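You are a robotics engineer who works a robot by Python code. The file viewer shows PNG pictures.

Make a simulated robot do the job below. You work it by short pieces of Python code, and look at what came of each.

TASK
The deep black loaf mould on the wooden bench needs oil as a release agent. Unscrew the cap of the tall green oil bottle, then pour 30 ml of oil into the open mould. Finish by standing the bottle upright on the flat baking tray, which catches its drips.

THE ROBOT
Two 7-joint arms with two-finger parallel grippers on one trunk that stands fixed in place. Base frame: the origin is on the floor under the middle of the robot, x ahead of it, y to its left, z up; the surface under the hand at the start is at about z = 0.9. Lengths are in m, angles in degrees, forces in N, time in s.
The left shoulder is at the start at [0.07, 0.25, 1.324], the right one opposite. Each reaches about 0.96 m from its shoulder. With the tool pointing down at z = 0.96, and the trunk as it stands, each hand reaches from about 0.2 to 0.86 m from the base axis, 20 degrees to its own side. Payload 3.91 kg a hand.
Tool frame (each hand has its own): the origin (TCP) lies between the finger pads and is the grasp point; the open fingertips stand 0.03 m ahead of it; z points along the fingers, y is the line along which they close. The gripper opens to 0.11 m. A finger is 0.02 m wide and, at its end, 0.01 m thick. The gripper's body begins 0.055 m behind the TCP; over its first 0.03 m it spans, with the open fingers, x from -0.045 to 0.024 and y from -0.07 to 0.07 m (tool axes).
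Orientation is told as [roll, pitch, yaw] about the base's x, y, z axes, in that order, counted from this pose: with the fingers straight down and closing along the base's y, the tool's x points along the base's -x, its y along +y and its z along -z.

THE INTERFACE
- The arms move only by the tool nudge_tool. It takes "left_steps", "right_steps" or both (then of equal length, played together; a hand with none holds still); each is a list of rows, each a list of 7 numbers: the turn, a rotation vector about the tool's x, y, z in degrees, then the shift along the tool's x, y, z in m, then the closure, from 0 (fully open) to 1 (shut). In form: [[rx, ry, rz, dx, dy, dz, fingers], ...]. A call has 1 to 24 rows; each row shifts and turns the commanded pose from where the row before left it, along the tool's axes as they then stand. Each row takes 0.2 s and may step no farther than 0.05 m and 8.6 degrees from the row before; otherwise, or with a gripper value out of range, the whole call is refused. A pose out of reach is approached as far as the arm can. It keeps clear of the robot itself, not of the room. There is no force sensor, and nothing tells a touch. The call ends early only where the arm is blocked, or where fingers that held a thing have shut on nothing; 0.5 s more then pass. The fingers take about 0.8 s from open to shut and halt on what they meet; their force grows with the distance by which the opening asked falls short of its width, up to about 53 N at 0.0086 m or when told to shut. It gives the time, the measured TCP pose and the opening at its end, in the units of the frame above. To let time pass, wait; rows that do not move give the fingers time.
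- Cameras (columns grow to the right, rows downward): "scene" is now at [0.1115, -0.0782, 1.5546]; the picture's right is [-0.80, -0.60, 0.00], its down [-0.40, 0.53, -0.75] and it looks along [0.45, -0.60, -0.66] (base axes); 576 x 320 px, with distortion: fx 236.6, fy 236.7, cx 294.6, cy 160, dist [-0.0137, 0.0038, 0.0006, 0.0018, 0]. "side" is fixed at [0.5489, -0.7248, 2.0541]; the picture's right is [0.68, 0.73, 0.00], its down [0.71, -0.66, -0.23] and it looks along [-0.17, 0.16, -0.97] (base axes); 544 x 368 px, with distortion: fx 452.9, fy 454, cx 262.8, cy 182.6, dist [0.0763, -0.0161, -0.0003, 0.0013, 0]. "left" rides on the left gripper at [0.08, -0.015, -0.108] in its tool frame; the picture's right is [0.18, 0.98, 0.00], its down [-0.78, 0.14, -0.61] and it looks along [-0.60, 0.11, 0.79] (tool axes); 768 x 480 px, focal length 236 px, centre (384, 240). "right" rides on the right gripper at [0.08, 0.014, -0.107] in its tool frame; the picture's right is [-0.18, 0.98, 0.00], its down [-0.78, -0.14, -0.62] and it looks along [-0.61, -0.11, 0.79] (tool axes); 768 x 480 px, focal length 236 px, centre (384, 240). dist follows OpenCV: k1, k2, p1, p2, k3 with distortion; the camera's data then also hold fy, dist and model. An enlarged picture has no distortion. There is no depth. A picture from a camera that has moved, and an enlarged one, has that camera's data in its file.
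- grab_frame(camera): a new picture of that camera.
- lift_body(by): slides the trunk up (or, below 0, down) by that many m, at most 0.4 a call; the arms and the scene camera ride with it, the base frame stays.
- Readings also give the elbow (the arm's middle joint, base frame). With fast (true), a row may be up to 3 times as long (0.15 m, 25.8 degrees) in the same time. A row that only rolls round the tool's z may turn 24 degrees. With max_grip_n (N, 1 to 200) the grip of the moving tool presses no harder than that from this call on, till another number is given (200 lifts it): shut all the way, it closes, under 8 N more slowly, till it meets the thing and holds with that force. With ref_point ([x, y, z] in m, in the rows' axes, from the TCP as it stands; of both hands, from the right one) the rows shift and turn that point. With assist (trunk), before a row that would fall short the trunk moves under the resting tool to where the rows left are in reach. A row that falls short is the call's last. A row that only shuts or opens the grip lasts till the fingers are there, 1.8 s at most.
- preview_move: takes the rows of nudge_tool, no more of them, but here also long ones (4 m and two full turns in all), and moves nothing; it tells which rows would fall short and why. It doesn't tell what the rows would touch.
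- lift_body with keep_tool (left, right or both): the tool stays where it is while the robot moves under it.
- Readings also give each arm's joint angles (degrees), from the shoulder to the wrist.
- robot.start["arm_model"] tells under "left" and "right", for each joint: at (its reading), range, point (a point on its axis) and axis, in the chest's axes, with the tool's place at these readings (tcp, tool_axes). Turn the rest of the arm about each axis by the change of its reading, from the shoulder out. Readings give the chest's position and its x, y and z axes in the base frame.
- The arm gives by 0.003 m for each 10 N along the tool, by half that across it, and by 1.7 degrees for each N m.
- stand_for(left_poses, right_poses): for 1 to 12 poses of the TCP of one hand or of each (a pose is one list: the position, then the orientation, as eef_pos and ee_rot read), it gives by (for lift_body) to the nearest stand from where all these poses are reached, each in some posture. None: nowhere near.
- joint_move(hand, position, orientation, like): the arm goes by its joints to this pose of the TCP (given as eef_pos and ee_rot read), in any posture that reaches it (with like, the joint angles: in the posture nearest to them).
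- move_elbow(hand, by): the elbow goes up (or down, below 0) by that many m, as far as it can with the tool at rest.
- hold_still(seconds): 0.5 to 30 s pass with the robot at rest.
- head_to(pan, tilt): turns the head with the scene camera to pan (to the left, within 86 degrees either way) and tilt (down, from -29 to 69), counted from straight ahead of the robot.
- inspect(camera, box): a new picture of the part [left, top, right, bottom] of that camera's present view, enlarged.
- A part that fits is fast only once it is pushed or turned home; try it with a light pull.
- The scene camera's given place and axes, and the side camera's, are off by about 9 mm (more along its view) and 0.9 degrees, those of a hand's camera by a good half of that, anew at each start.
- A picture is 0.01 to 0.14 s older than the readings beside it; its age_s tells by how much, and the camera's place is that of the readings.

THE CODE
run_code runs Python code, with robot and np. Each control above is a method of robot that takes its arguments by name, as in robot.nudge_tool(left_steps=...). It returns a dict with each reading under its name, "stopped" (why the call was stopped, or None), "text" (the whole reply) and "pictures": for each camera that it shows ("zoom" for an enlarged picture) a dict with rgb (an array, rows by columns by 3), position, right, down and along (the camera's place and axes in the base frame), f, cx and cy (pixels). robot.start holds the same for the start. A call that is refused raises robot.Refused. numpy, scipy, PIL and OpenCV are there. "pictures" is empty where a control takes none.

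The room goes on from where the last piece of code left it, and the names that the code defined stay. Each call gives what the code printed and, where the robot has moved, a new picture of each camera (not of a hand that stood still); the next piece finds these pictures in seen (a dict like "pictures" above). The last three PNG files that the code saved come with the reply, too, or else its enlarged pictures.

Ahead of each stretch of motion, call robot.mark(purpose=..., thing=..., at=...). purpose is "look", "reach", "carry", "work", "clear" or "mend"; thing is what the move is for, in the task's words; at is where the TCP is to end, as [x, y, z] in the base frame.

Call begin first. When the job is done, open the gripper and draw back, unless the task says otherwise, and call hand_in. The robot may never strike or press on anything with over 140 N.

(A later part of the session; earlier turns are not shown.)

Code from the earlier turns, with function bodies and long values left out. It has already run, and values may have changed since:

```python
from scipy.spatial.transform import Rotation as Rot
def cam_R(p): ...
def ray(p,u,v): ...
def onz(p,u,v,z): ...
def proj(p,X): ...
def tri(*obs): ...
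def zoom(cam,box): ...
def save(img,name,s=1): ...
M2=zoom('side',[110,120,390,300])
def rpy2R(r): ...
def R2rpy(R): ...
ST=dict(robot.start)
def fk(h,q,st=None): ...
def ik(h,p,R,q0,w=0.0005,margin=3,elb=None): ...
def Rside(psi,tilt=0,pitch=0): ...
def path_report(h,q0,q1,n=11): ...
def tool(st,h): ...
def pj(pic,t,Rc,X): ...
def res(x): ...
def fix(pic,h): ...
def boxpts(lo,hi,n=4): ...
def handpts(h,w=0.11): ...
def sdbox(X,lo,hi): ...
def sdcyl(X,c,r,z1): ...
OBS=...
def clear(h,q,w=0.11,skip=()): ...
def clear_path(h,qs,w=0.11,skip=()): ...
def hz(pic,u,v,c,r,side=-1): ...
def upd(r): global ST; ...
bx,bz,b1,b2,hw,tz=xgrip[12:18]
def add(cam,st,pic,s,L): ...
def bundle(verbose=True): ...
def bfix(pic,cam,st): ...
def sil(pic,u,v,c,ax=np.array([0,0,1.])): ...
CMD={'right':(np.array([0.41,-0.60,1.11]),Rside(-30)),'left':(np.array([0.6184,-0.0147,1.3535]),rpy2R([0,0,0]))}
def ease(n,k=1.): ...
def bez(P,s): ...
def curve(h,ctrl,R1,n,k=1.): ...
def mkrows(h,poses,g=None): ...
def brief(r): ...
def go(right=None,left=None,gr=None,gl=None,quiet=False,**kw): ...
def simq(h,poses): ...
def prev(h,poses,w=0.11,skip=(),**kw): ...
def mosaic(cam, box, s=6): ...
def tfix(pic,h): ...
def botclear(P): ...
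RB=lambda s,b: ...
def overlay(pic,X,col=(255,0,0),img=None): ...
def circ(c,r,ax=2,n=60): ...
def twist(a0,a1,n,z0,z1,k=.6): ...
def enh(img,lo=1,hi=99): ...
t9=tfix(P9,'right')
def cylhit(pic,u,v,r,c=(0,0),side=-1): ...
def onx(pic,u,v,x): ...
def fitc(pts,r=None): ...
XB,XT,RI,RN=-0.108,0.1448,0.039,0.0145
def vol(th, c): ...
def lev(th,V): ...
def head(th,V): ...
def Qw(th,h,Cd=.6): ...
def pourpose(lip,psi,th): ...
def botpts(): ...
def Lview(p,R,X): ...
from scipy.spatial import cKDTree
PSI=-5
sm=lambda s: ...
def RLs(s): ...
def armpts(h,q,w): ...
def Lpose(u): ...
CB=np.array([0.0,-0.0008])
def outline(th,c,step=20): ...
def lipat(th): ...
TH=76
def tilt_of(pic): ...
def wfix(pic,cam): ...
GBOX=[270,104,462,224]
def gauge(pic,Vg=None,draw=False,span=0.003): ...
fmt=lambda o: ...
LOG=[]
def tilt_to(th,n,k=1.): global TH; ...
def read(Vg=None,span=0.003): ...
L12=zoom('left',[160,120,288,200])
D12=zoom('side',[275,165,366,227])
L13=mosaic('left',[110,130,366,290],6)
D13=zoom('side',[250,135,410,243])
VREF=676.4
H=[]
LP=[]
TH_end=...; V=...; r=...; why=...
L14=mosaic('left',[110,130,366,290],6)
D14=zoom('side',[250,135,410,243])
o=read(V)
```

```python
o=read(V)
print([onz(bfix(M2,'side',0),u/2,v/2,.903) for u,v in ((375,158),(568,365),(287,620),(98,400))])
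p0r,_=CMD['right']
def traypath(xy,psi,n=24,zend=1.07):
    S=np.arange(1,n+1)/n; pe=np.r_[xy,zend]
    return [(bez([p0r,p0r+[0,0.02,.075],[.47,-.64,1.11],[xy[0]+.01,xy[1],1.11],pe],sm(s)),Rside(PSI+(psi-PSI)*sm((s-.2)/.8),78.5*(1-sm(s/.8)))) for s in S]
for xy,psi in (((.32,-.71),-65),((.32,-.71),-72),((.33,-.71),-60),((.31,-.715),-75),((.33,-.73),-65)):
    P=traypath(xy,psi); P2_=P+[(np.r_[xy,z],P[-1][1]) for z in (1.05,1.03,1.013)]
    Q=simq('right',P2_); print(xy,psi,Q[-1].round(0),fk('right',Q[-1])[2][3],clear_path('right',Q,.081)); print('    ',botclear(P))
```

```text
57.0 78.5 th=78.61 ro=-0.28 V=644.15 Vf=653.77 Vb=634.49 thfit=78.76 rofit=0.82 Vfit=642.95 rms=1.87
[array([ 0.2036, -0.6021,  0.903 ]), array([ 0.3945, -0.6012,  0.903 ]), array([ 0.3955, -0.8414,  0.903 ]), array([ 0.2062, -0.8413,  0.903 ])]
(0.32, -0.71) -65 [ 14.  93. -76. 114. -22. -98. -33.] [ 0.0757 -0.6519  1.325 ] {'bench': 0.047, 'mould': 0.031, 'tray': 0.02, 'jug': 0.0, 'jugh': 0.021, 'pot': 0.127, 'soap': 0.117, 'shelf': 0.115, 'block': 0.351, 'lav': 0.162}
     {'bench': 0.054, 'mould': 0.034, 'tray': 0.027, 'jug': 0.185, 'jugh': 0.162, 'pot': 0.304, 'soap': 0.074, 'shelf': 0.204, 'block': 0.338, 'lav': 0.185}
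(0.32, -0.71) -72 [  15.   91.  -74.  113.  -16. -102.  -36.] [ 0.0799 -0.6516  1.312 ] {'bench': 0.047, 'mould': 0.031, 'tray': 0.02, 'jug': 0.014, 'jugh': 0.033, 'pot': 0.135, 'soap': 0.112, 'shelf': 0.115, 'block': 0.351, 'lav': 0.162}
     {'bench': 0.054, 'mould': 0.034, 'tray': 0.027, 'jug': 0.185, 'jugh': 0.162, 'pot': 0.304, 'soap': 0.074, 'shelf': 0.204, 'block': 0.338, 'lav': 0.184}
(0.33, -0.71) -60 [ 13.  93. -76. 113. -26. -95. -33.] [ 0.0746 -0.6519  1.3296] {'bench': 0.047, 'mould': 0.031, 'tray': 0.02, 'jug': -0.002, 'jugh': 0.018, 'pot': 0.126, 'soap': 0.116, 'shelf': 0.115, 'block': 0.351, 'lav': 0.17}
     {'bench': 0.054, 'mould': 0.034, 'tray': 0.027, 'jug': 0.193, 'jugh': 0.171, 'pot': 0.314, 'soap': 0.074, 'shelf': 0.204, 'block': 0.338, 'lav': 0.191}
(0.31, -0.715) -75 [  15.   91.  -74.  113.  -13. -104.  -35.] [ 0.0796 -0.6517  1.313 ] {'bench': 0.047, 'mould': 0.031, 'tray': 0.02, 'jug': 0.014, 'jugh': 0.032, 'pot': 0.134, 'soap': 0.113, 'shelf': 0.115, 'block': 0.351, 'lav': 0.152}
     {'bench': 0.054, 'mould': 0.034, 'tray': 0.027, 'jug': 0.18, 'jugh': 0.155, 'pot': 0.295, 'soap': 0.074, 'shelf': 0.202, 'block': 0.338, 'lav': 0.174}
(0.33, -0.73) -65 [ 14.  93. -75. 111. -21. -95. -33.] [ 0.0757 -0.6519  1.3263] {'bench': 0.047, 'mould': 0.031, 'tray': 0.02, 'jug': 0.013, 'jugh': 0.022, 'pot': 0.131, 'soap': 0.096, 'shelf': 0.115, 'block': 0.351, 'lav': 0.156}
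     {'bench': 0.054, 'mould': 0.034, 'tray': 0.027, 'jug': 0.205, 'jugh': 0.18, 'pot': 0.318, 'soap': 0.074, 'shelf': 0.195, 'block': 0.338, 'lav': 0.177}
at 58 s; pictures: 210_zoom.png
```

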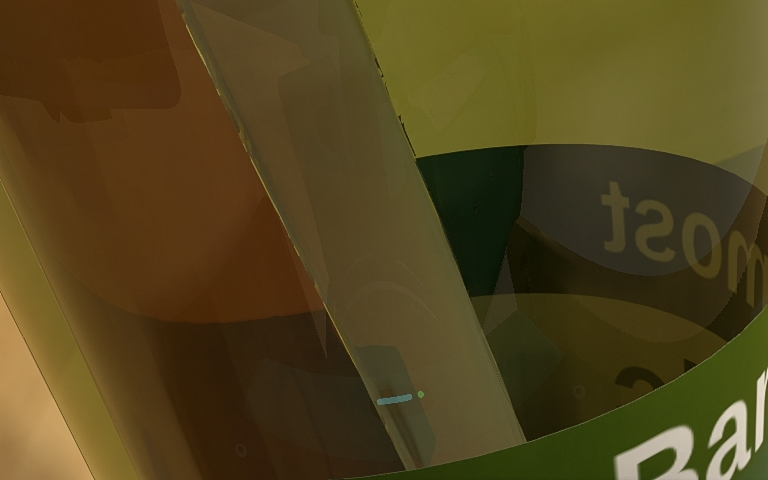

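```python
for xy,psi in (((.335,-.735),-78),((.33,-.76),-72),((.335,-.77),-70),((.33,-.775),-75),((.335,-.75),-72),((.32,-.77),-78)):
    P=traypath(xy,psi); P2_=P+[(np.r_[xy,z],P[-1][1]) for z in (1.05,1.03,1.013)]
    Q=simq('right',P2_); print(xy,psi,Q[-1].round(0),fk('right',Q[-1])[2][5],clear_path('right',Q,.081)); print('    ',botclear(P))
LJ=zoom('left',[290,0,546,160]); save(LJ,'a.png',1.5)
lj=wfix(LJ,'left'); save(overlay(lj,np.vstack([circ([.099,-.538,1.045],.053),circ([.099,-.538,.9],.043)])),'a.png',1.5)
```

```text
(0.335, -0.735) -78 [  16.   89.  -70.  108.  -10. -102.  -39.] [ 0.2955 -0.5491  1.0129] {'bench': 0.047, 'mould': 0.008, 'tray': 0.02, 'jug': 0.036, 'jugh': 0.049, 'pot': 0.141, 'soap': 0.082, 'shelf': 0.114, 'block': 0.351, 'lav': 0.155}
     {'bench': 0.054, 'mould': 0.034, 'tray': 0.027, 'jug': 0.212, 'jugh': 0.187, 'pot': 0.323, 'soap': 0.074, 'shelf': 0.193, 'block': 0.338, 'lav': 0.177}
(0.33, -0.76) -72 [ 15.  92. -73. 106. -15. -94. -35.] [ 0.2713 -0.5793  1.0129] {'bench': 0.047, 'mould': 0.031, 'tray': 0.02, 'jug': 0.032, 'jugh': 0.032, 'pot': 0.139, 'soap': 0.074, 'shelf': 0.115, 'block': 0.351, 'lav': 0.136}
     {'bench': 0.054, 'mould': 0.034, 'tray': 0.027, 'jug': 0.226, 'jugh': 0.196, 'pot': 0.324, 'soap': 0.07, 'shelf': 0.185, 'block': 0.338, 'lav': 0.158}
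(0.335, -0.77) -70 [ 15.  92. -73. 105. -16. -92. -34.] [ 0.27   -0.5915  1.0129] {'bench': 0.047, 'mould': 0.031, 'tray': 0.02, 'jug': 0.035, 'jugh': 0.031, 'pot': 0.139, 'soap': 0.066, 'shelf': 0.115, 'block': 0.351, 'lav': 0.135}
     {'bench': 0.054, 'mould': 0.034, 'tray': 0.027, 'jug': 0.236, 'jugh': 0.206, 'pot': 0.332, 'soap': 0.064, 'shelf': 0.183, 'block': 0.338, 'lav': 0.156}
(0.33, -0.775) -75 [ 16.  92. -72. 104. -12. -94. -35.] [ 0.2808 -0.5915  1.0129] {'bench': 0.047, 'mould': 0.031, 'tray': 0.02, 'jug': 0.04, 'jugh': 0.037, 'pot': 0.142, 'soap': 0.068, 'shelf': 0.115, 'block': 0.351, 'lav': 0.127}
     {'bench': 0.054, 'mould': 0.034, 'tray': 0.027, 'jug': 0.236, 'jugh': 0.205, 'pot': 0.328, 'soap': 0.065, 'shelf': 0.181, 'block': 0.338, 'lav': 0.149}
(0.335, -0.75) -72 [ 15.  91. -72. 107. -15. -96. -36.] [ 0.2763 -0.5693  1.0129] {'bench': 0.047, 'mould': 0.029, 'tray': 0.02, 'jug': 0.031, 'jugh': 0.035, 'pot': 0.14, 'soap': 0.075, 'shelf': 0.115, 'block': 0.351, 'lav': 0.146}
     {'bench': 0.054, 'mould': 0.034, 'tray': 0.027, 'jug': 0.222, 'jugh': 0.195, 'pot': 0.327, 'soap': 0.073, 'shelf': 0.188, 'block': 0.338, 'lav': 0.168}
(0.32, -0.77) -78 [ 16.  91. -72. 105. -10. -97. -35.] [ 0.2805 -0.5841  1.0129] {'bench': 0.047, 'mould': 0.031, 'tray': 0.02, 'jug': 0.038, 'jugh': 0.037, 'pot': 0.141, 'soap': 0.078, 'shelf': 0.115, 'block': 0.351, 'lav': 0.121}
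     {'bench': 0.054, 'mould': 0.034, 'tray': 0.027, 'jug': 0.226, 'jugh': 0.194, 'pot': 0.317, 'soap': 0.07, 'shelf': 0.182, 'block': 0.338, 'lav': 0.144}
at 58 s; pictures: a.png
```

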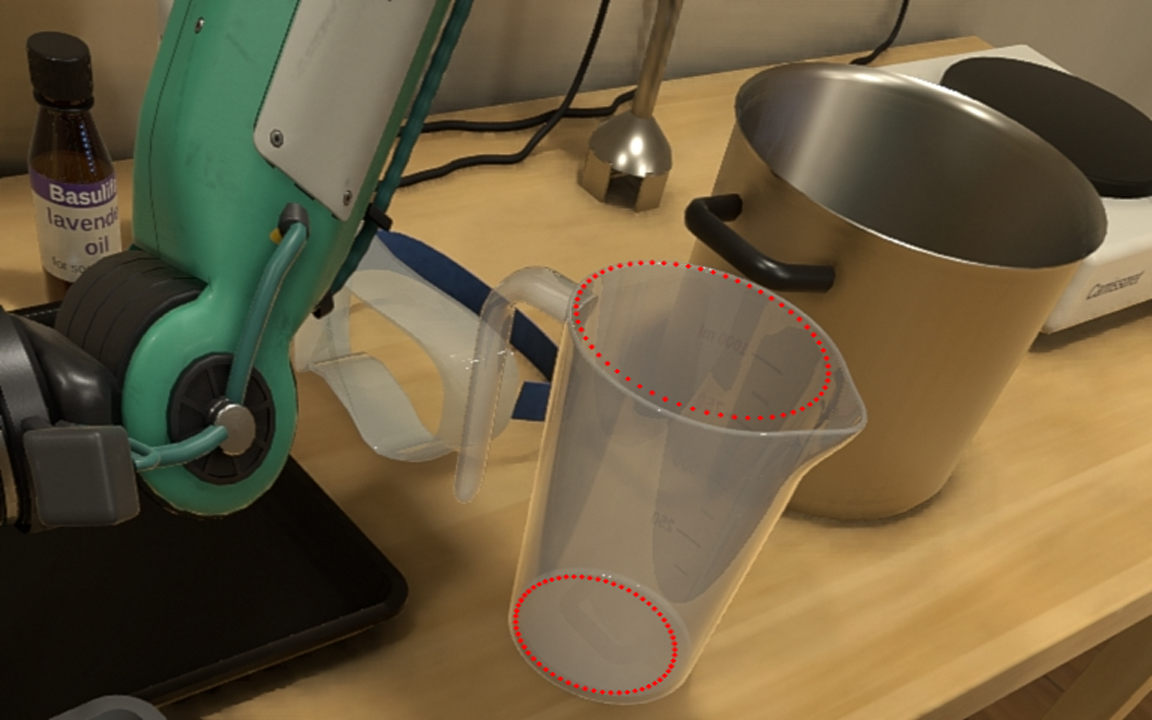

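```python
XY=(.325,-.76);PST=-74
P=traypath(XY,PST,zend=1.05); rows=np.array(mkrows('right',P))
txt=robot.preview_move(right_steps=rows.tolist())['text']; mt=np.linalg.norm(rows[:,:3],axis=1).max()
print(txt,mt,botclear(P),clear_path('right',simq('right',P),.081))
assert 'every row' in txt and mt<8.6
robot.mark(purpose="carry",thing="oil bottle, onto the flat baking tray",at=[XY[0],XY[1],1.014])
r=go(right=P); ST15=dict(ST)
P15=mosaic('right',[226,0,482,320],6); L15=zoom('left',[200,30,392,150]); D15=zoom('side',[110,130,320,290])
save(np.clip(P15['rgb'][800:1660,330:1480]*2.2,0,255).astype(np.uint8),'a.png'); save(L15,'b.png',1.5); save(D15,'c.png',2)
```

```text
every row is in reach 7.654132625169183 {'bench': 0.034, 'mould': 0.034, 'tray': 0.007, 'jug': 0.222, 'jugh': 0.192, 'pot': 0.319, 'soap': 0.071, 'shelf': 0.193, 'block': 0.338, 'lav': 0.154} {'bench': 0.047, 'mould': 0.031, 'tray': 0.02, 'jug': 0.04, 'jugh': 0.047, 'pot': 0.152, 'soap': 0.098, 'shelf': 0.115, 'block': 0.351, 'lav': 0.133}
t 62.7 stopped None
left [ 0.4497 -0.2898  1.16  ] dp [-0.0003  0.0002  0.    ] dR [ 0.07 -0.1  -0.16] w 0.0363 [66.8, -5.8, -72.0, 74.4, -61.8, 65.8, -63.6] [0.436, 0.1934, 1.1752]
right [ 0.3255 -0.759   1.0498] dp [ 0.0005  0.001  -0.0002] dR [-0.1   0.03 -0.3 ] w 0.0806 [15.6, 96.9, -71.3, 111.5, -11.1, -96.0, -36.1] [0.0703, -0.6482, 1.3572]
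at 63 s; pictures: scene, right, side, a.png, b.png, c.png
```

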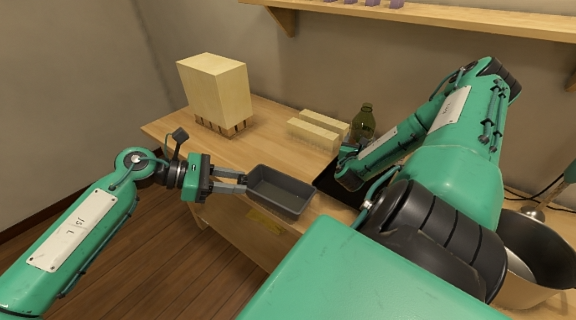

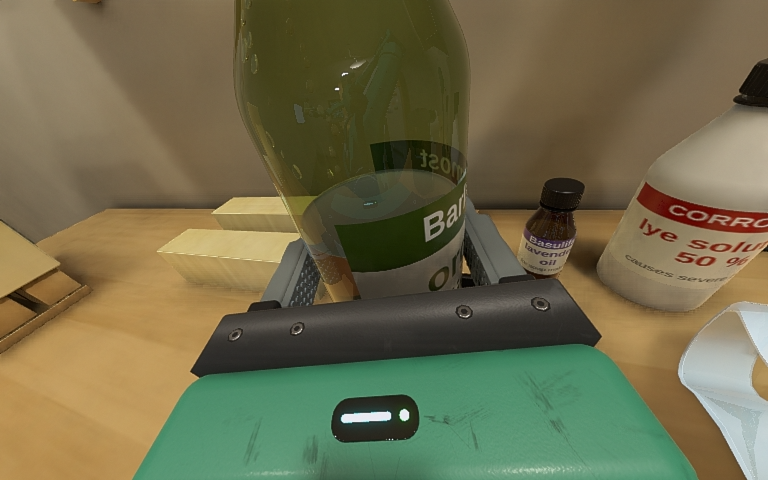

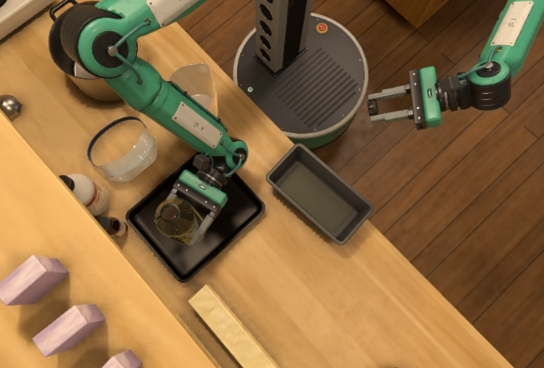

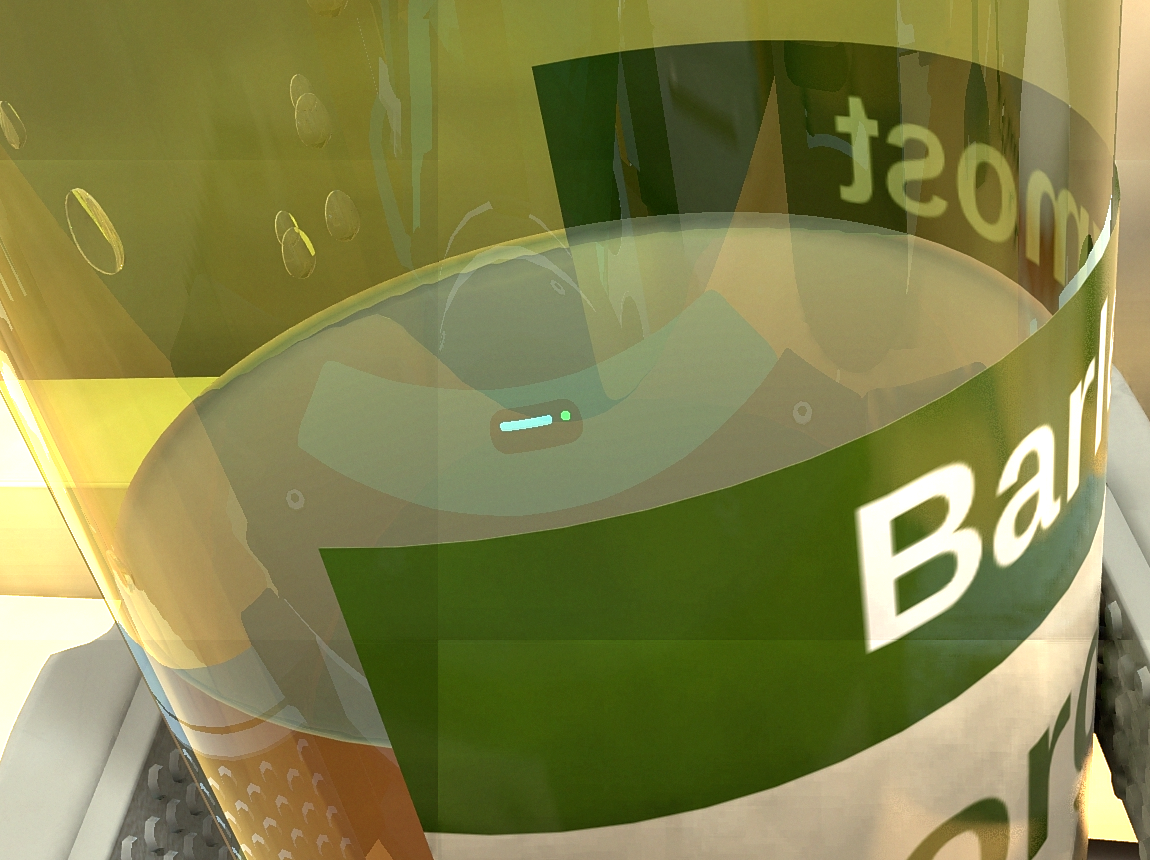

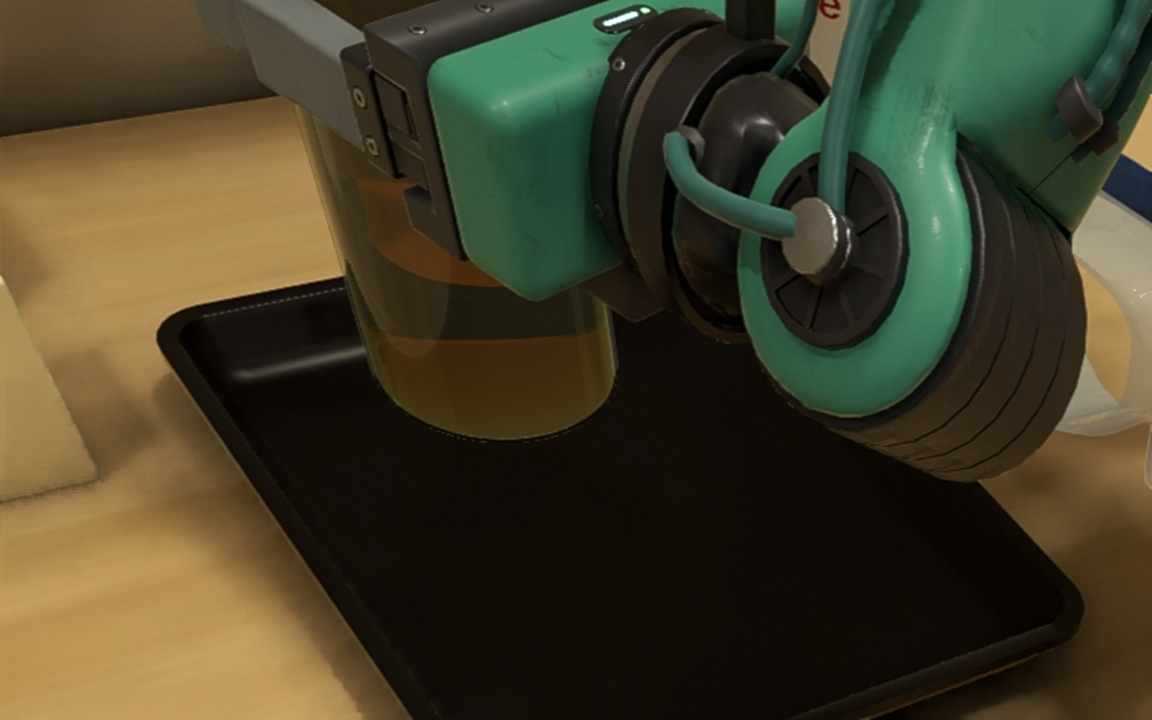

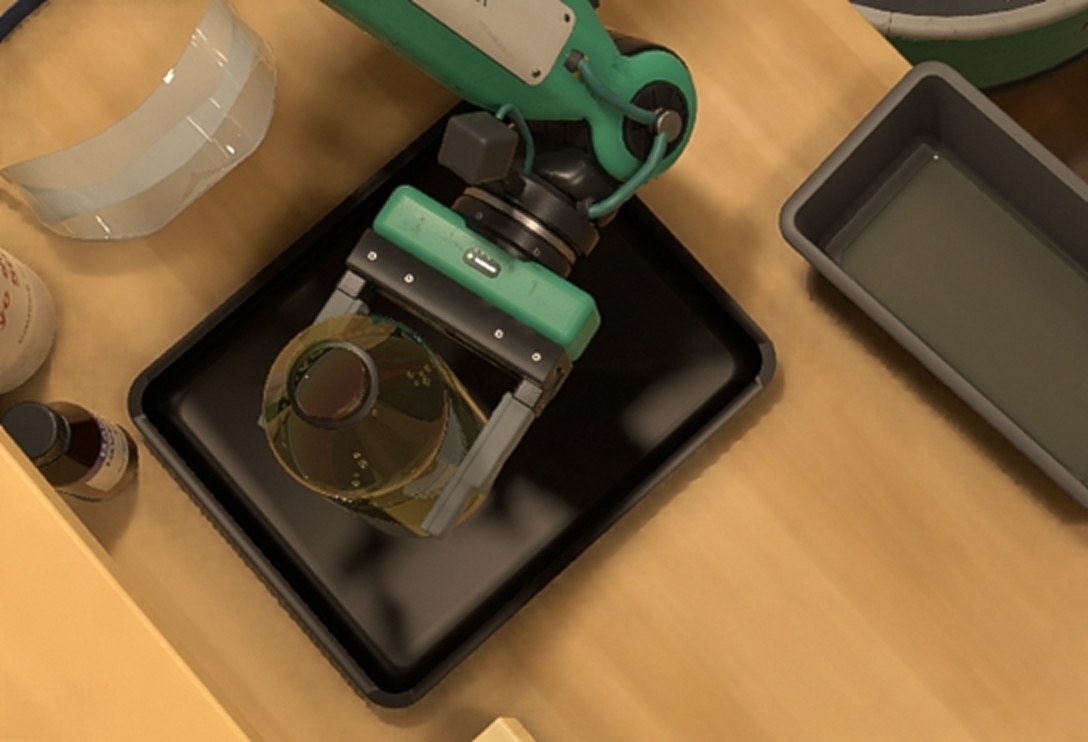

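```python
t15=tfix(P15,'right')
lv=lambda t,L,sd:np.array([cylhit(t,u+330,v+800,RI,CB,sd)[0] for u,v in L])
a=[lv(t9,[(355,657),(250,640)],-1),lv(t9,[(750,146),(650,151),(550,166),(450,191),(830,150)],1)]
b=[lv(t15,[(388,747),(300,731)],-1),lv(t15,[(750,212),(650,216),(550,231),(450,256),(850,219)],1)]
dh=np.mean([a[0].mean()-b[0].mean(),a[1].mean()-b[1].mean()]); ml=dh*np.pi*RI**2*1e6; print(a,b,dh,ml)
assert 27<ml<35
r=go(right=curve('right',[[XY[0],XY[1],1.0125]],Rside(PST),8))
P16=zoom('right',[290,180,418,260]); L16=zoom('left',[200,30,392,150]); save(L16,'a.png',1.5)
save(np.hstack([P15['rgb'][1080:1560,384:1152],P16['rgb']]),'b.png')
```

```text
[array([0.034 , 0.0341]), array([0.0339, 0.034 , 0.034 , 0.034 , 0.0339])] [array([0.0267, 0.0268]), array([0.0273, 0.0273, 0.0274, 0.0276, 0.0273])] 0.0069289185131696605 33.10888387690839
t 64.5 stopped None
left [ 0.4485 -0.2889  1.1615] dp [-0.0015  0.0011  0.0015] dR [ 0.07 -0.1  -0.12] w 0.0363 [66.7, -5.8, -72.0, 74.3, -61.8, 65.8, -63.7] [0.436, 0.1934, 1.1752]
right [ 0.327  -0.7599  1.0178] dp [0.002  0.0001 0.0053] dR [-0.1   0.09 -0.04] w 0.0806 [14.4, 92.5, -71.9, 107.3, -12.8, -96.2, -34.7] [0.0778, -0.6502, 1.324]
at 65 s; pictures: scene, right, side, a.png, b.png
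```

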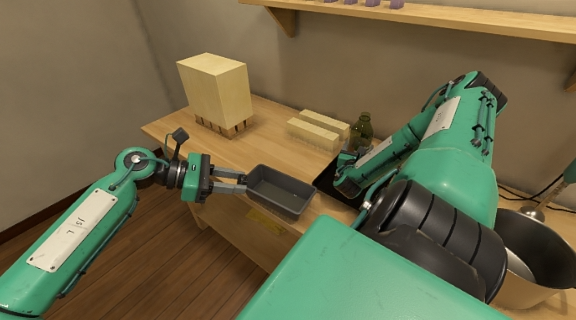

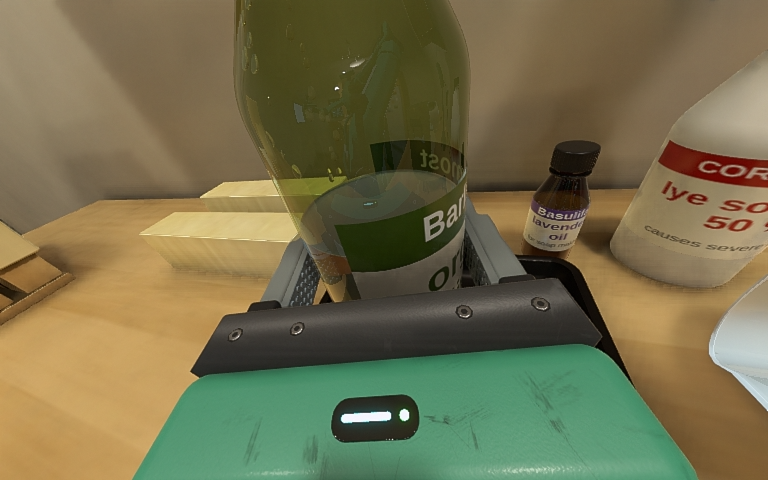

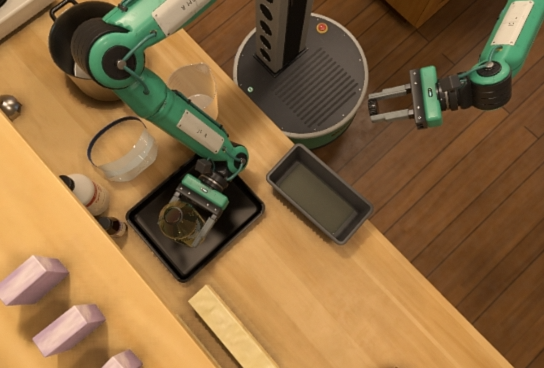

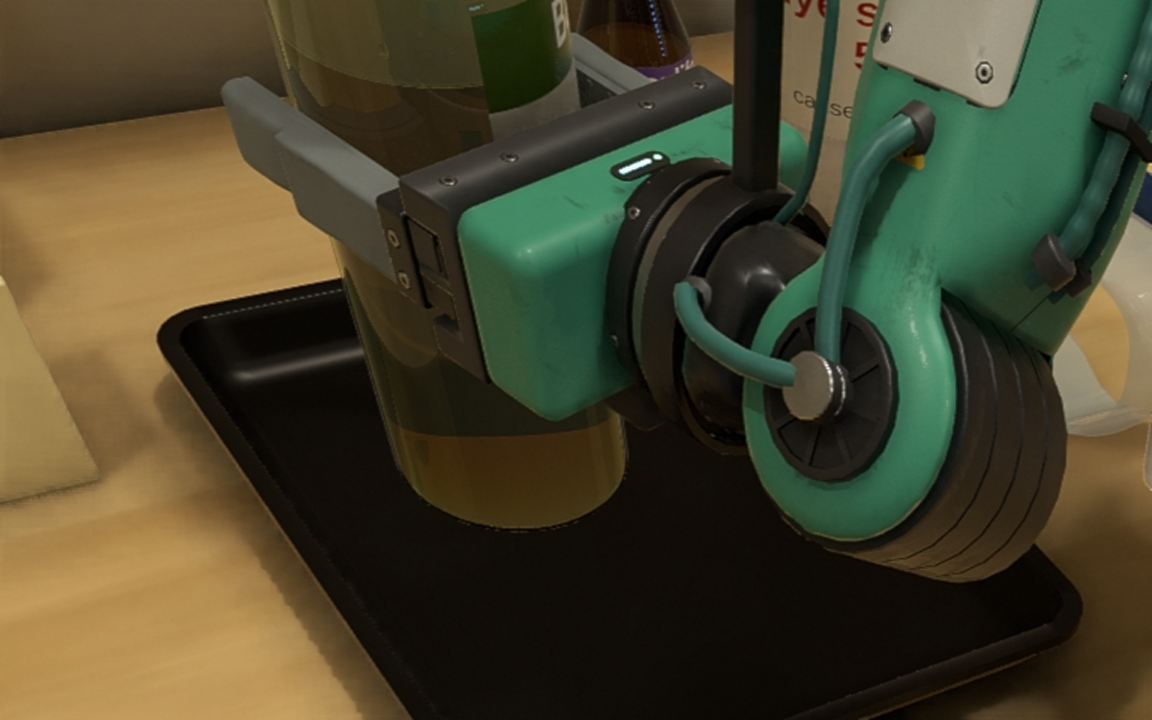

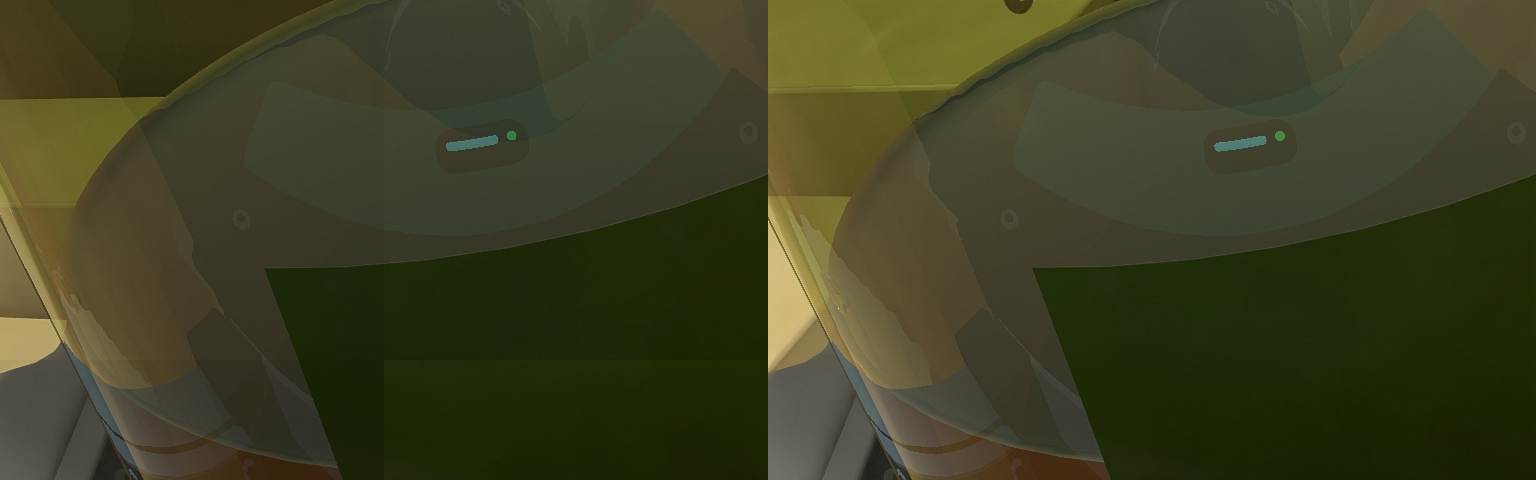

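```python
OBS['bottle']=lambda X:sdcyl(X,[.327,-.76],.041,1.165)
pl,Rl=CMD['left']; Rt=Rside(PST); pt=np.array([.326,-.76,1.0165])
Lpts=np.vstack([handpts('left',.036),circ([0,0,.032],.019)])@Rl.T+pl; tree=cKDTree(Lpts)
def topre(sgn,n=24):
    Rr=np.c_[sgn*Rl[:,1],sgn*Rl[:,0],-Rl[:,2]]; pre=pl+Rl[:,2]*0.088
    out=[]
    for s in np.arange(1,n+1)/n:
        u=.35*sm(s)+.65*s
        R=Rside(PST+(50-PST)*u,0,-24*u)@Rot.from_euler('z',-sgn*90*u,degrees=True).as_matrix()
        wr=bez([pb-.19*Rt[:,2],[.25,-.51,1.11],[.27,-.51,1.07],pre-.19*Rr[:,2]],u)
        out.append((wr+.19*R[:,2],R))
    return out,Rr
pb=pt-.08*Rt[:,2]+[0,0,.06]
PB=[(pt,Rt)]*3+[(bez([pt,pt-.03*Rt[:,2]+[0,0,.035],pb],s),Rt) for s in ease(6)]
print(clear_path('right',simq('right',PB)))
for sgn in (1,-1):
    P,Rr=topre(sgn); print(sgn,np.abs(P[-1][1]-Rr).max()); Q=simq('right',PB+P)[len(PB):]
    print(np.array(Q)[3::5].round(0),clear_path('right',Q),min(tree.query(armpts('right',q,.11 if i<12 else .065))[0].min() for i,q in enumerate(Q)))
    rows=np.array(mkrows('right',PB+P)); print(np.linalg.norm(rows[:,:3],axis=1).max(),np.linalg.norm(rows[:,3:6],axis=1).max())
```

```text
{'bench': 0.051, 'mould': 0.035, 'tray': 0.024, 'jug': 0.03, 'jugh': 0.035, 'pot': 0.14, 'soap': 0.069, 'shelf': 0.118, 'block': 0.468, 'lav': 0.119, 'bottle': 0.013}
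1 2.0284784022330828e-16
[[  13.   99.  -68.  125.  -25.  -99.  -53.]
 [  10.  100.  -65.  124.  -49.  -85.  -70.]
 [   8.   97.  -62.  122.  -77.  -72.  -81.]
 [   7.   93.  -60.  121. -107.  -66.  -84.]
 [   7.   90.  -59.  119. -130.  -67.  -84.]] {'bench': 0.082, 'mould': 0.037, 'tray': 0.089, 'jug': 0.036, 'jugh': 0.07, 'pot': 0.147, 'soap': 0.165, 'shelf': 0.116, 'block': 0.386, 'lav': 0.179, 'bottle': -0.004} 0.029374457345429143
6.886482044879357 0.024680868875920938
-1 2.0284784022330828e-16
[[  15.   99.  -70.  125.  -26.  -98.  -29.]
 [  16.   99.  -70.  124.  -49.  -84.   -7.]
 [  15.   97.  -69.  122.  -78.  -71.   26.]
 [  14.   93.  -67.  121. -107.  -66.   64.]
 [  14.   90.  -66.  119. -130.  -67.   96.]] {'bench': 0.082, 'mould': 0.037, 'tray': 0.089, 'jug': 0.036, 'jugh': 0.072, 'pot': 0.147, 'soap': 0.164, 'shelf': 0.116, 'block': 0.379, 'lav': 0.178, 'bottle': -0.005} 0.029374487429106408
8.327028862392883 0.024680868875920938
at 65 s; pictures: none, as the robot has not moved
```

```python
pb=pt-.11*Rt[:,2]+[0,0,.075]
PB=[(pt,Rt)]*3+[(bez([pt,pt-.035*Rt[:,2]+[0,0,.04],pb],s),Rt) for s in ease(8)]
c1=clear_path('right',simq('right',PB)); print(c1)
P,Rr=topre(1); Q=simq('right',PB+P)[len(PB):]; c2=clear_path('right',Q); print(c2,np.array(Q)[::5].round(0))
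txt=robot.preview_move(right_steps=mkrows('right',PB))['text']; print(txt)
assert c2['bottle']>.015 and c1['jug']>.02 and 'every row' in txt
robot.mark(purpose="clear",thing="oil bottle on the baking tray",at=pb.tolist())
r=go(right=PB,gr=0.0)
D17=zoom('side',[110,130,320,290]); save(D17,'a.png',2)
```

```text
{'bench': 0.051, 'mould': 0.035, 'tray': 0.024, 'jug': 0.03, 'jugh': 0.035, 'pot': 0.14, 'soap': 0.069, 'shelf': 0.117, 'block': 0.468, 'lav': 0.119, 'bottle': 0.013}
{'bench': 0.082, 'mould': 0.037, 'tray': 0.089, 'jug': 0.039, 'jugh': 0.07, 'pot': 0.147, 'soap': 0.195, 'shelf': 0.116, 'block': 0.389, 'lav': 0.201, 'bottle': 0.015} [[  15.   99.  -70.  129.  -14. -110.  -43.]
 [  12.  100.  -67.  127.  -34.  -95.  -62.]
 [   8.   99.  -63.  125.  -60.  -80.  -76.]
 [   7.   96.  -60.  122.  -89.  -69.  -84.]
 [   7.   92.  -59.  120. -117.  -66.  -84.]]
every row is in reach
Traceback (most recent call last):
  File "code49", line 7, in <module>
    assert c2['bottle']>.015 and c1['jug']>.02 and 'every row' in txt
           ^^^^^^^^^^^^^^^^^^^^^^^^^^^^^^^^^^^^^^^^^^^^^^^^^^^^^^^^^^
AssertionError
at 65 s; pictures: scene, side
```

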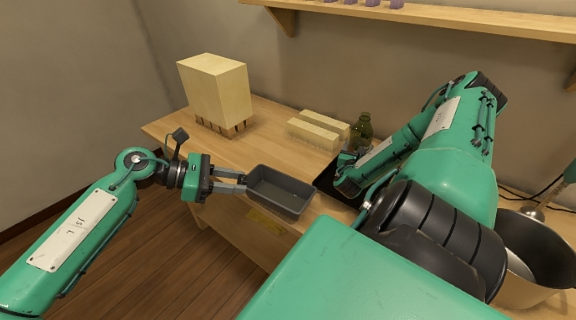

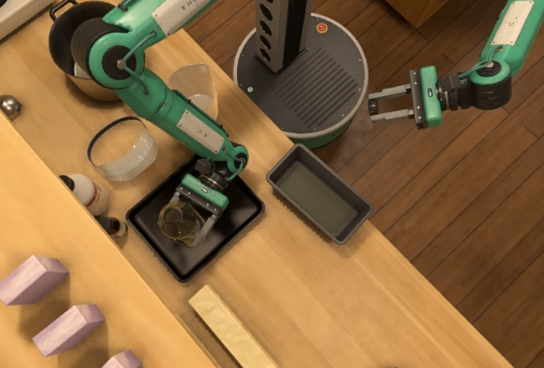

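```python
robot.mark(purpose="clear",thing="oil bottle on the baking tray",at=pb.tolist())
r=go(right=PB,gr=0.0)
D17=zoom('side',[110,130,320,290]); save(D17,'a.png',2)
def topre(sgn,n=22):
    Rr=np.c_[sgn*Rl[:,1],sgn*Rl[:,0],-Rl[:,2]]; pre=pl+Rl[:,2]*0.085
    out=[]
    for s in np.arange(1,n+1)/n:
        u=.5*sm(s)+.5*s
        R=Rside(PST+(50-PST)*u,0,-24*u)@Rot.from_euler('z',-sgn*90*u,degrees=True).as_matrix()
        wr=bez([pb-.19*Rt[:,2],[.255,-.45,1.115],[.275,-.49,1.08],pre-.19*Rr[:,2]],u)
        out.append((wr+.19*R[:,2],R))
    return out,Rr
P,Rr=topre(1); Q=prev('right',P); print(min(tree.query(armpts('right',q,.065))[0].min() for q in Q))
```

```text
t 67.7 stopped None
left [ 0.4501 -0.2889  1.1606] dp [0.0001 0.0011 0.0006] dR [-0.03 -0.1  -0.12] w 0.0363 [66.8, -5.9, -72.0, 74.2, -61.8, 65.9, -63.7] [0.4365, 0.1913, 1.1756]
right [ 0.2967 -0.6557  1.0915] dp [ 0.001  -0.0014  0.    ] dR [-0.1 -0.  -0. ] w 0.1099 [14.8, 98.6, -70.3, 130.2, -11.2, -112.8, -39.1] [0.0658, -0.6497, 1.3669]
max turn 8.0 max step 0.023
every row is in reach
[   8.   89.  -59.  120. -130.  -67.  -84.] {'bench': 0.083, 'mould': 0.037, 'tray': 0.092, 'jug': 0.041, 'jugh': 0.071, 'pot': 0.147, 'soap': 0.198, 'shelf': 0.117, 'block': 0.392, 'lav': 0.205, 'bottle': 0.033}
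0.026403110312296106
at 68 s; pictures: scene, right, side, a.png
```

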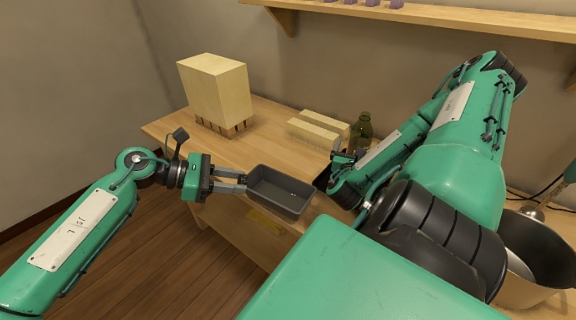

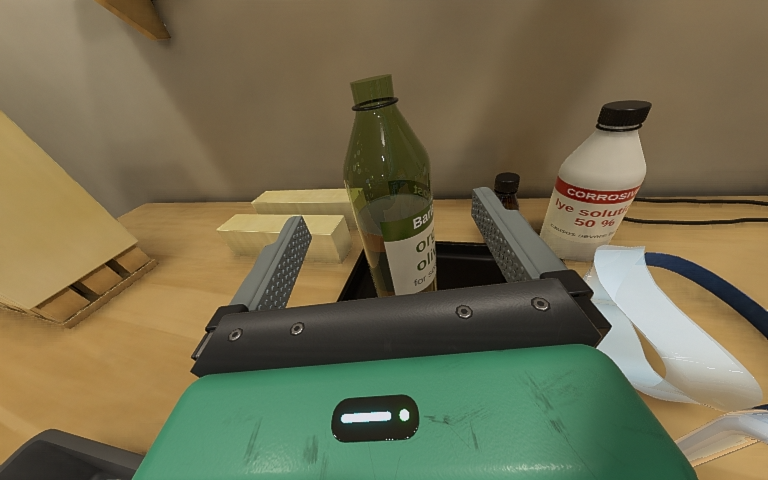

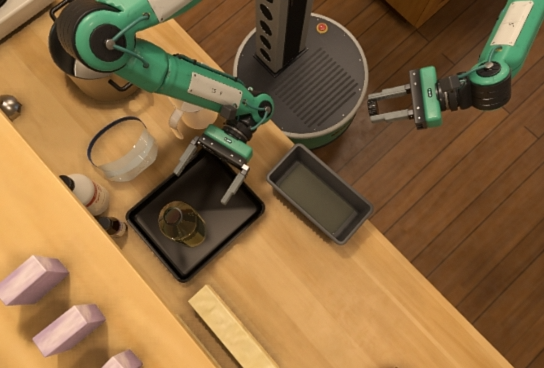

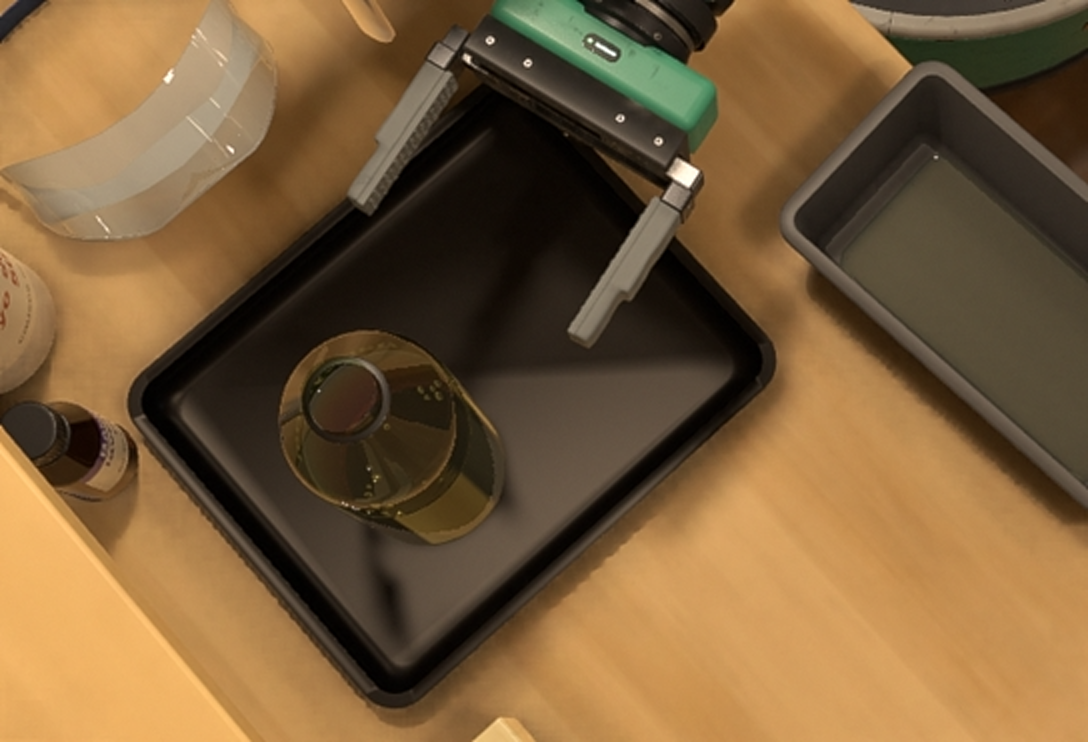

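```python
robot.mark(purpose="reach",thing="cap of the oil bottle (held by the left hand)",at=(pl+Rl[:,2]*0.0497).tolist())
r=go(right=P,gr=0.42*sm(np.arange(1,23)/10))
ST18=dict(ST)
L18=mosaic('left',[316,130,444,290],6); R18=mosaic('right',[324,130,452,290],6); D18=zoom('side',[330,75,421,137]); C18=zoom('scene',[205,155,301,215])
def fingpts(w): return np.vstack([np.linspace([-hw,s*w/2,tz],[hw,s*w/2,tz],12) for s in (-1,1)])
pL,RL_=tool(ST,'left');pR,RR_=tool(ST,'right')
print(RL_.T@(pR-pL))
a=overlay(tfix(L18,'left'),(fingpts(ST['right_gripper_width'])@RR_.T+pR-pL)@RL_)
b=overlay(tfix(R18,'right'),np.vstack([circ([0,0,.085-.0319],.019),circ([0,0,.085-.018],.019)]))
save(np.hstack([a,b]),'a.png');save(D18,'b.png',2);save(C18,'c.png',2)
```

```text
t 72.5 stopped None
left [ 0.4502 -0.2889  1.1606] dp [0.0002 0.0011 0.0006] dR [-0.03 -0.1  -0.12] w 0.0363 [66.8, -5.9, -72.0, 74.2, -61.8, 65.9, -63.7] [0.4365, 0.1913, 1.1756]
right [ 0.4007 -0.3488  1.125 ] dp [ 0.0006  0.0007 -0.0004] dR [ 0.2  -0.13  0.05] w 0.0649 [5.5, 90.0, -57.4, 120.5, -129.2, -66.8, -85.2] [0.0836, -0.6507, 1.3118]
[-0.0008 -0.0006  0.0855]
at 73 s; pictures: scene, right, side, a.png, b.png, c.png
```

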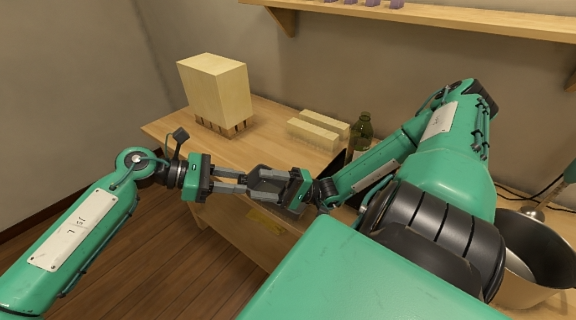

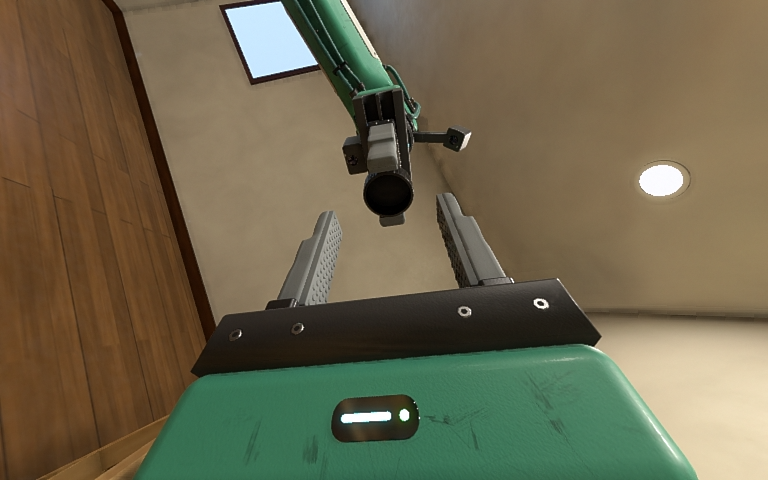

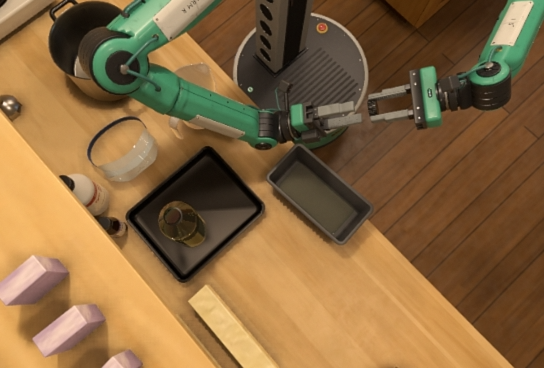

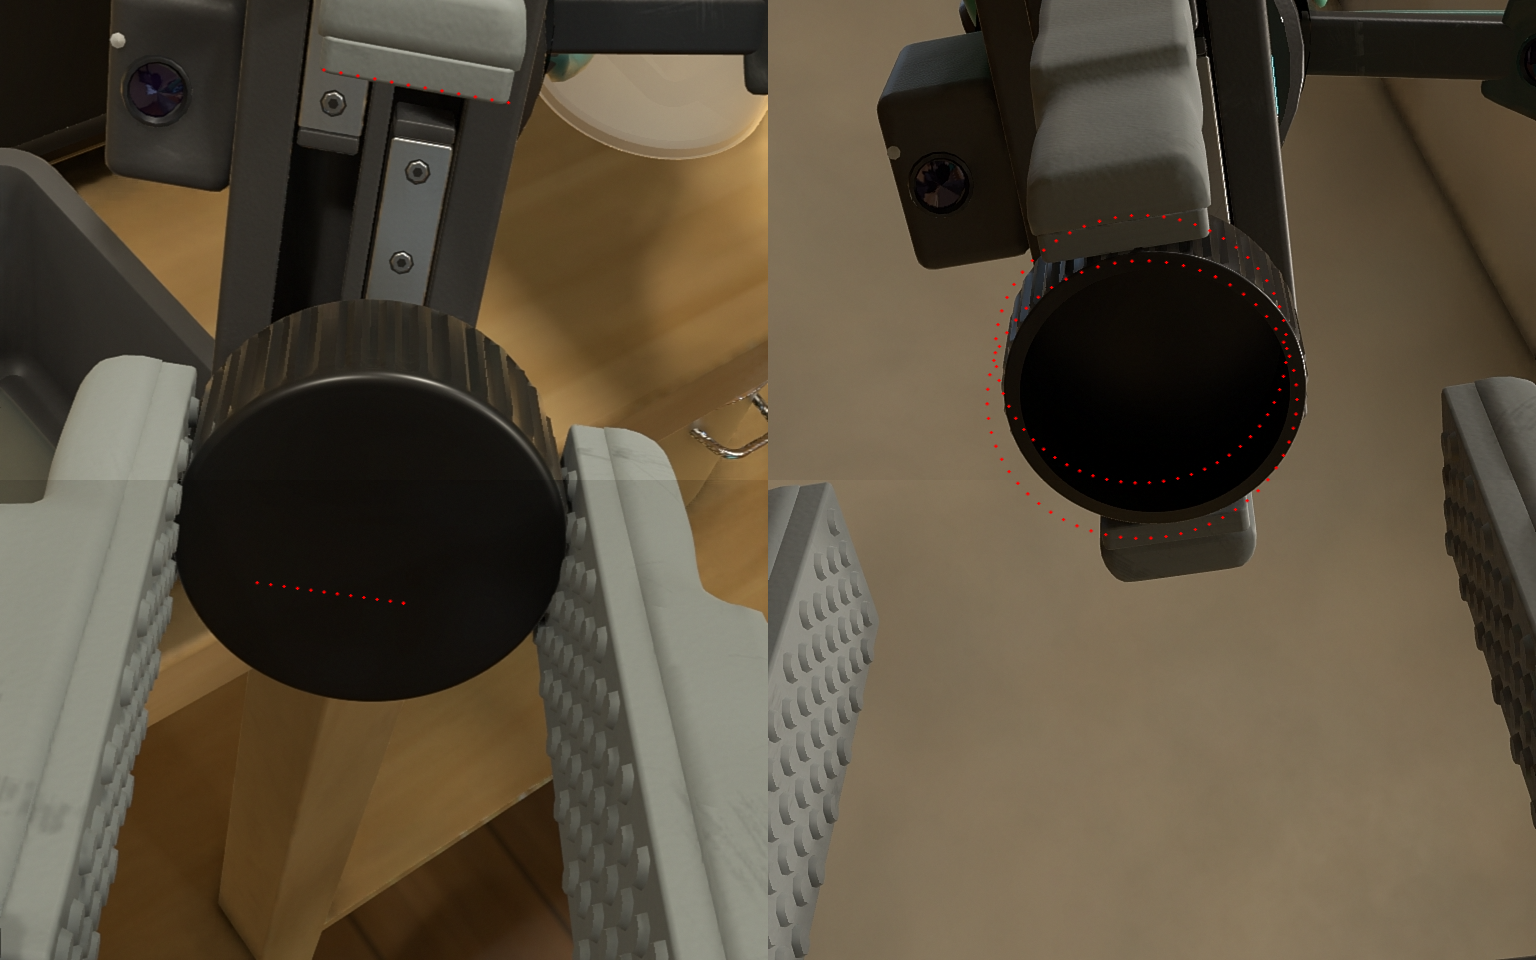

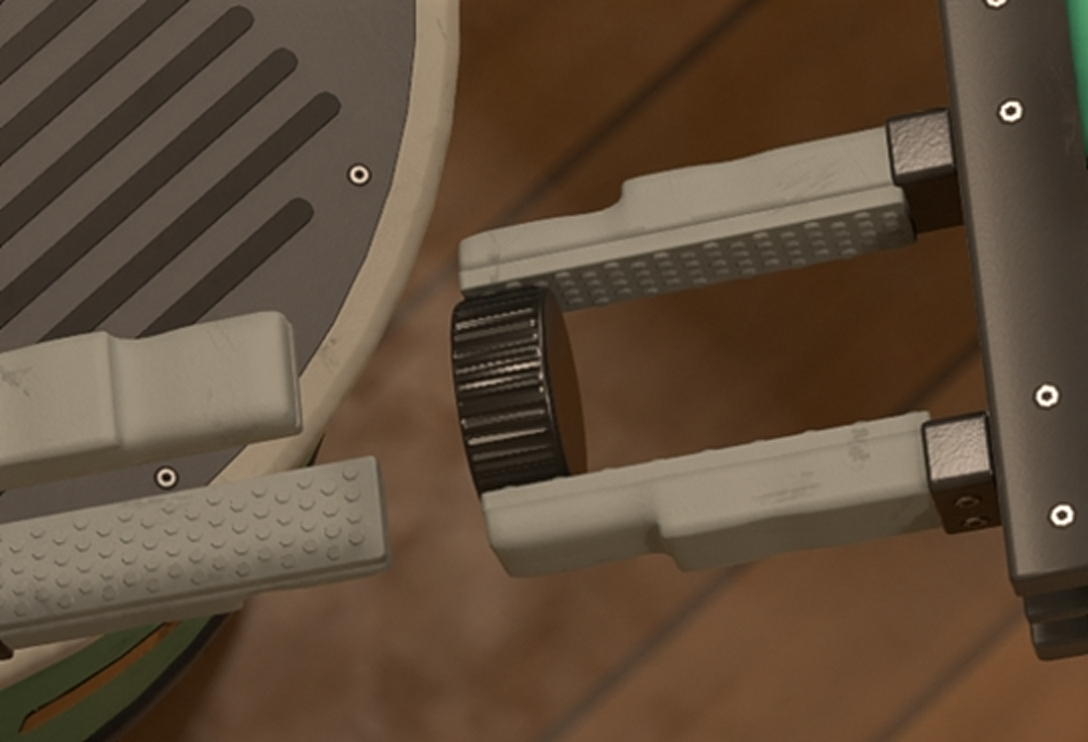

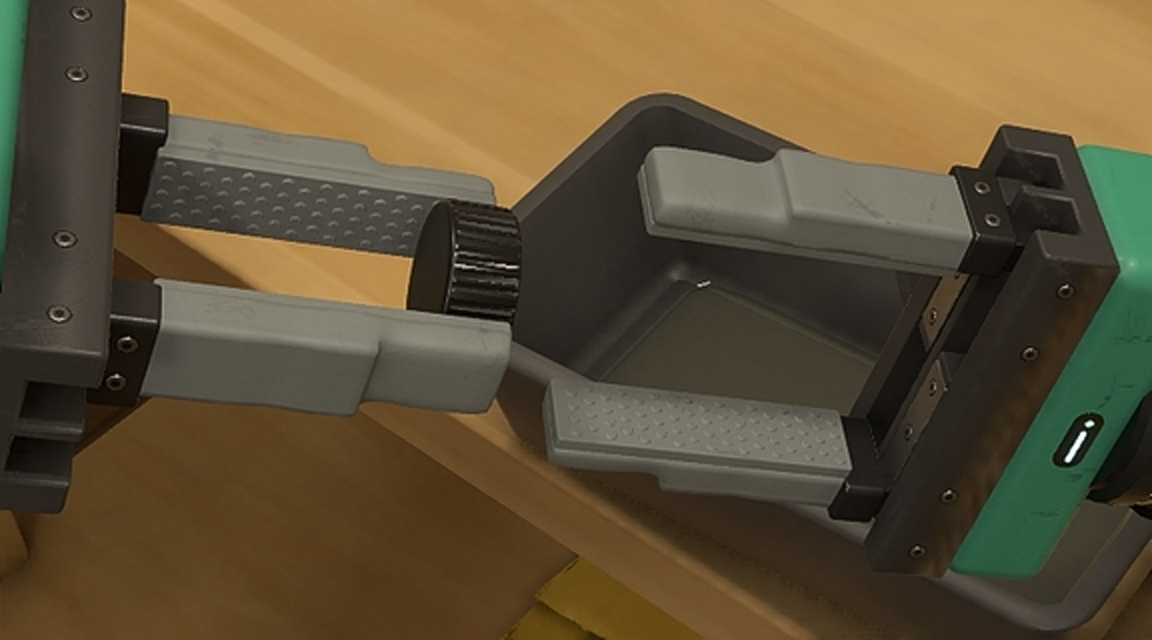

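```python
p,R=CMD['right']; PH=p+R@[0.001,0.0011,0.0362]
P=curve('right',[PH],R,6); txt=robot.preview_move(right_steps=mkrows('right',P))['text']; print(txt)
assert 'every row' in txt
r=go(right=P+[P[-1]],gr=[.42,.44,.47,.5,.52,.54,1.0],max_grip_n=25)
R19=mosaic('right',[324,160,452,280],6); D19=zoom('side',[330,75,421,137]); C19=zoom('scene',[205,155,301,215])
save(overlay(tfix(R19,'right'),np.vstack([circ([0,0,.0178],.0188),circ([0,0,.0317],.0188)])),'a.png');save(D19,'b.png',2);save(C19,'c.png',2)
```

```text
every row is in reach
t 75.5 stopped None
left [ 0.4498 -0.2889  1.1605] dp [-0.0002  0.0011  0.0005] dR [-0.14 -0.3  -0.16] w 0.0363 [66.8, -5.9, -72.0, 74.2, -61.8, 65.9, -63.6] [0.4355, 0.1926, 1.1715]
right [ 0.4191 -0.3245  1.1403] dp [-0.0012 -0.0006 -0.0009] dR [ 0.1  -0.26  0.1 ] w 0.0363 [8.0, 87.5, -54.9, 122.9, -127.4, -60.3, -85.6] [0.086, -0.6483, 1.2952]
at 75 s; pictures: scene, right, side, a.png, b.png, c.png
```

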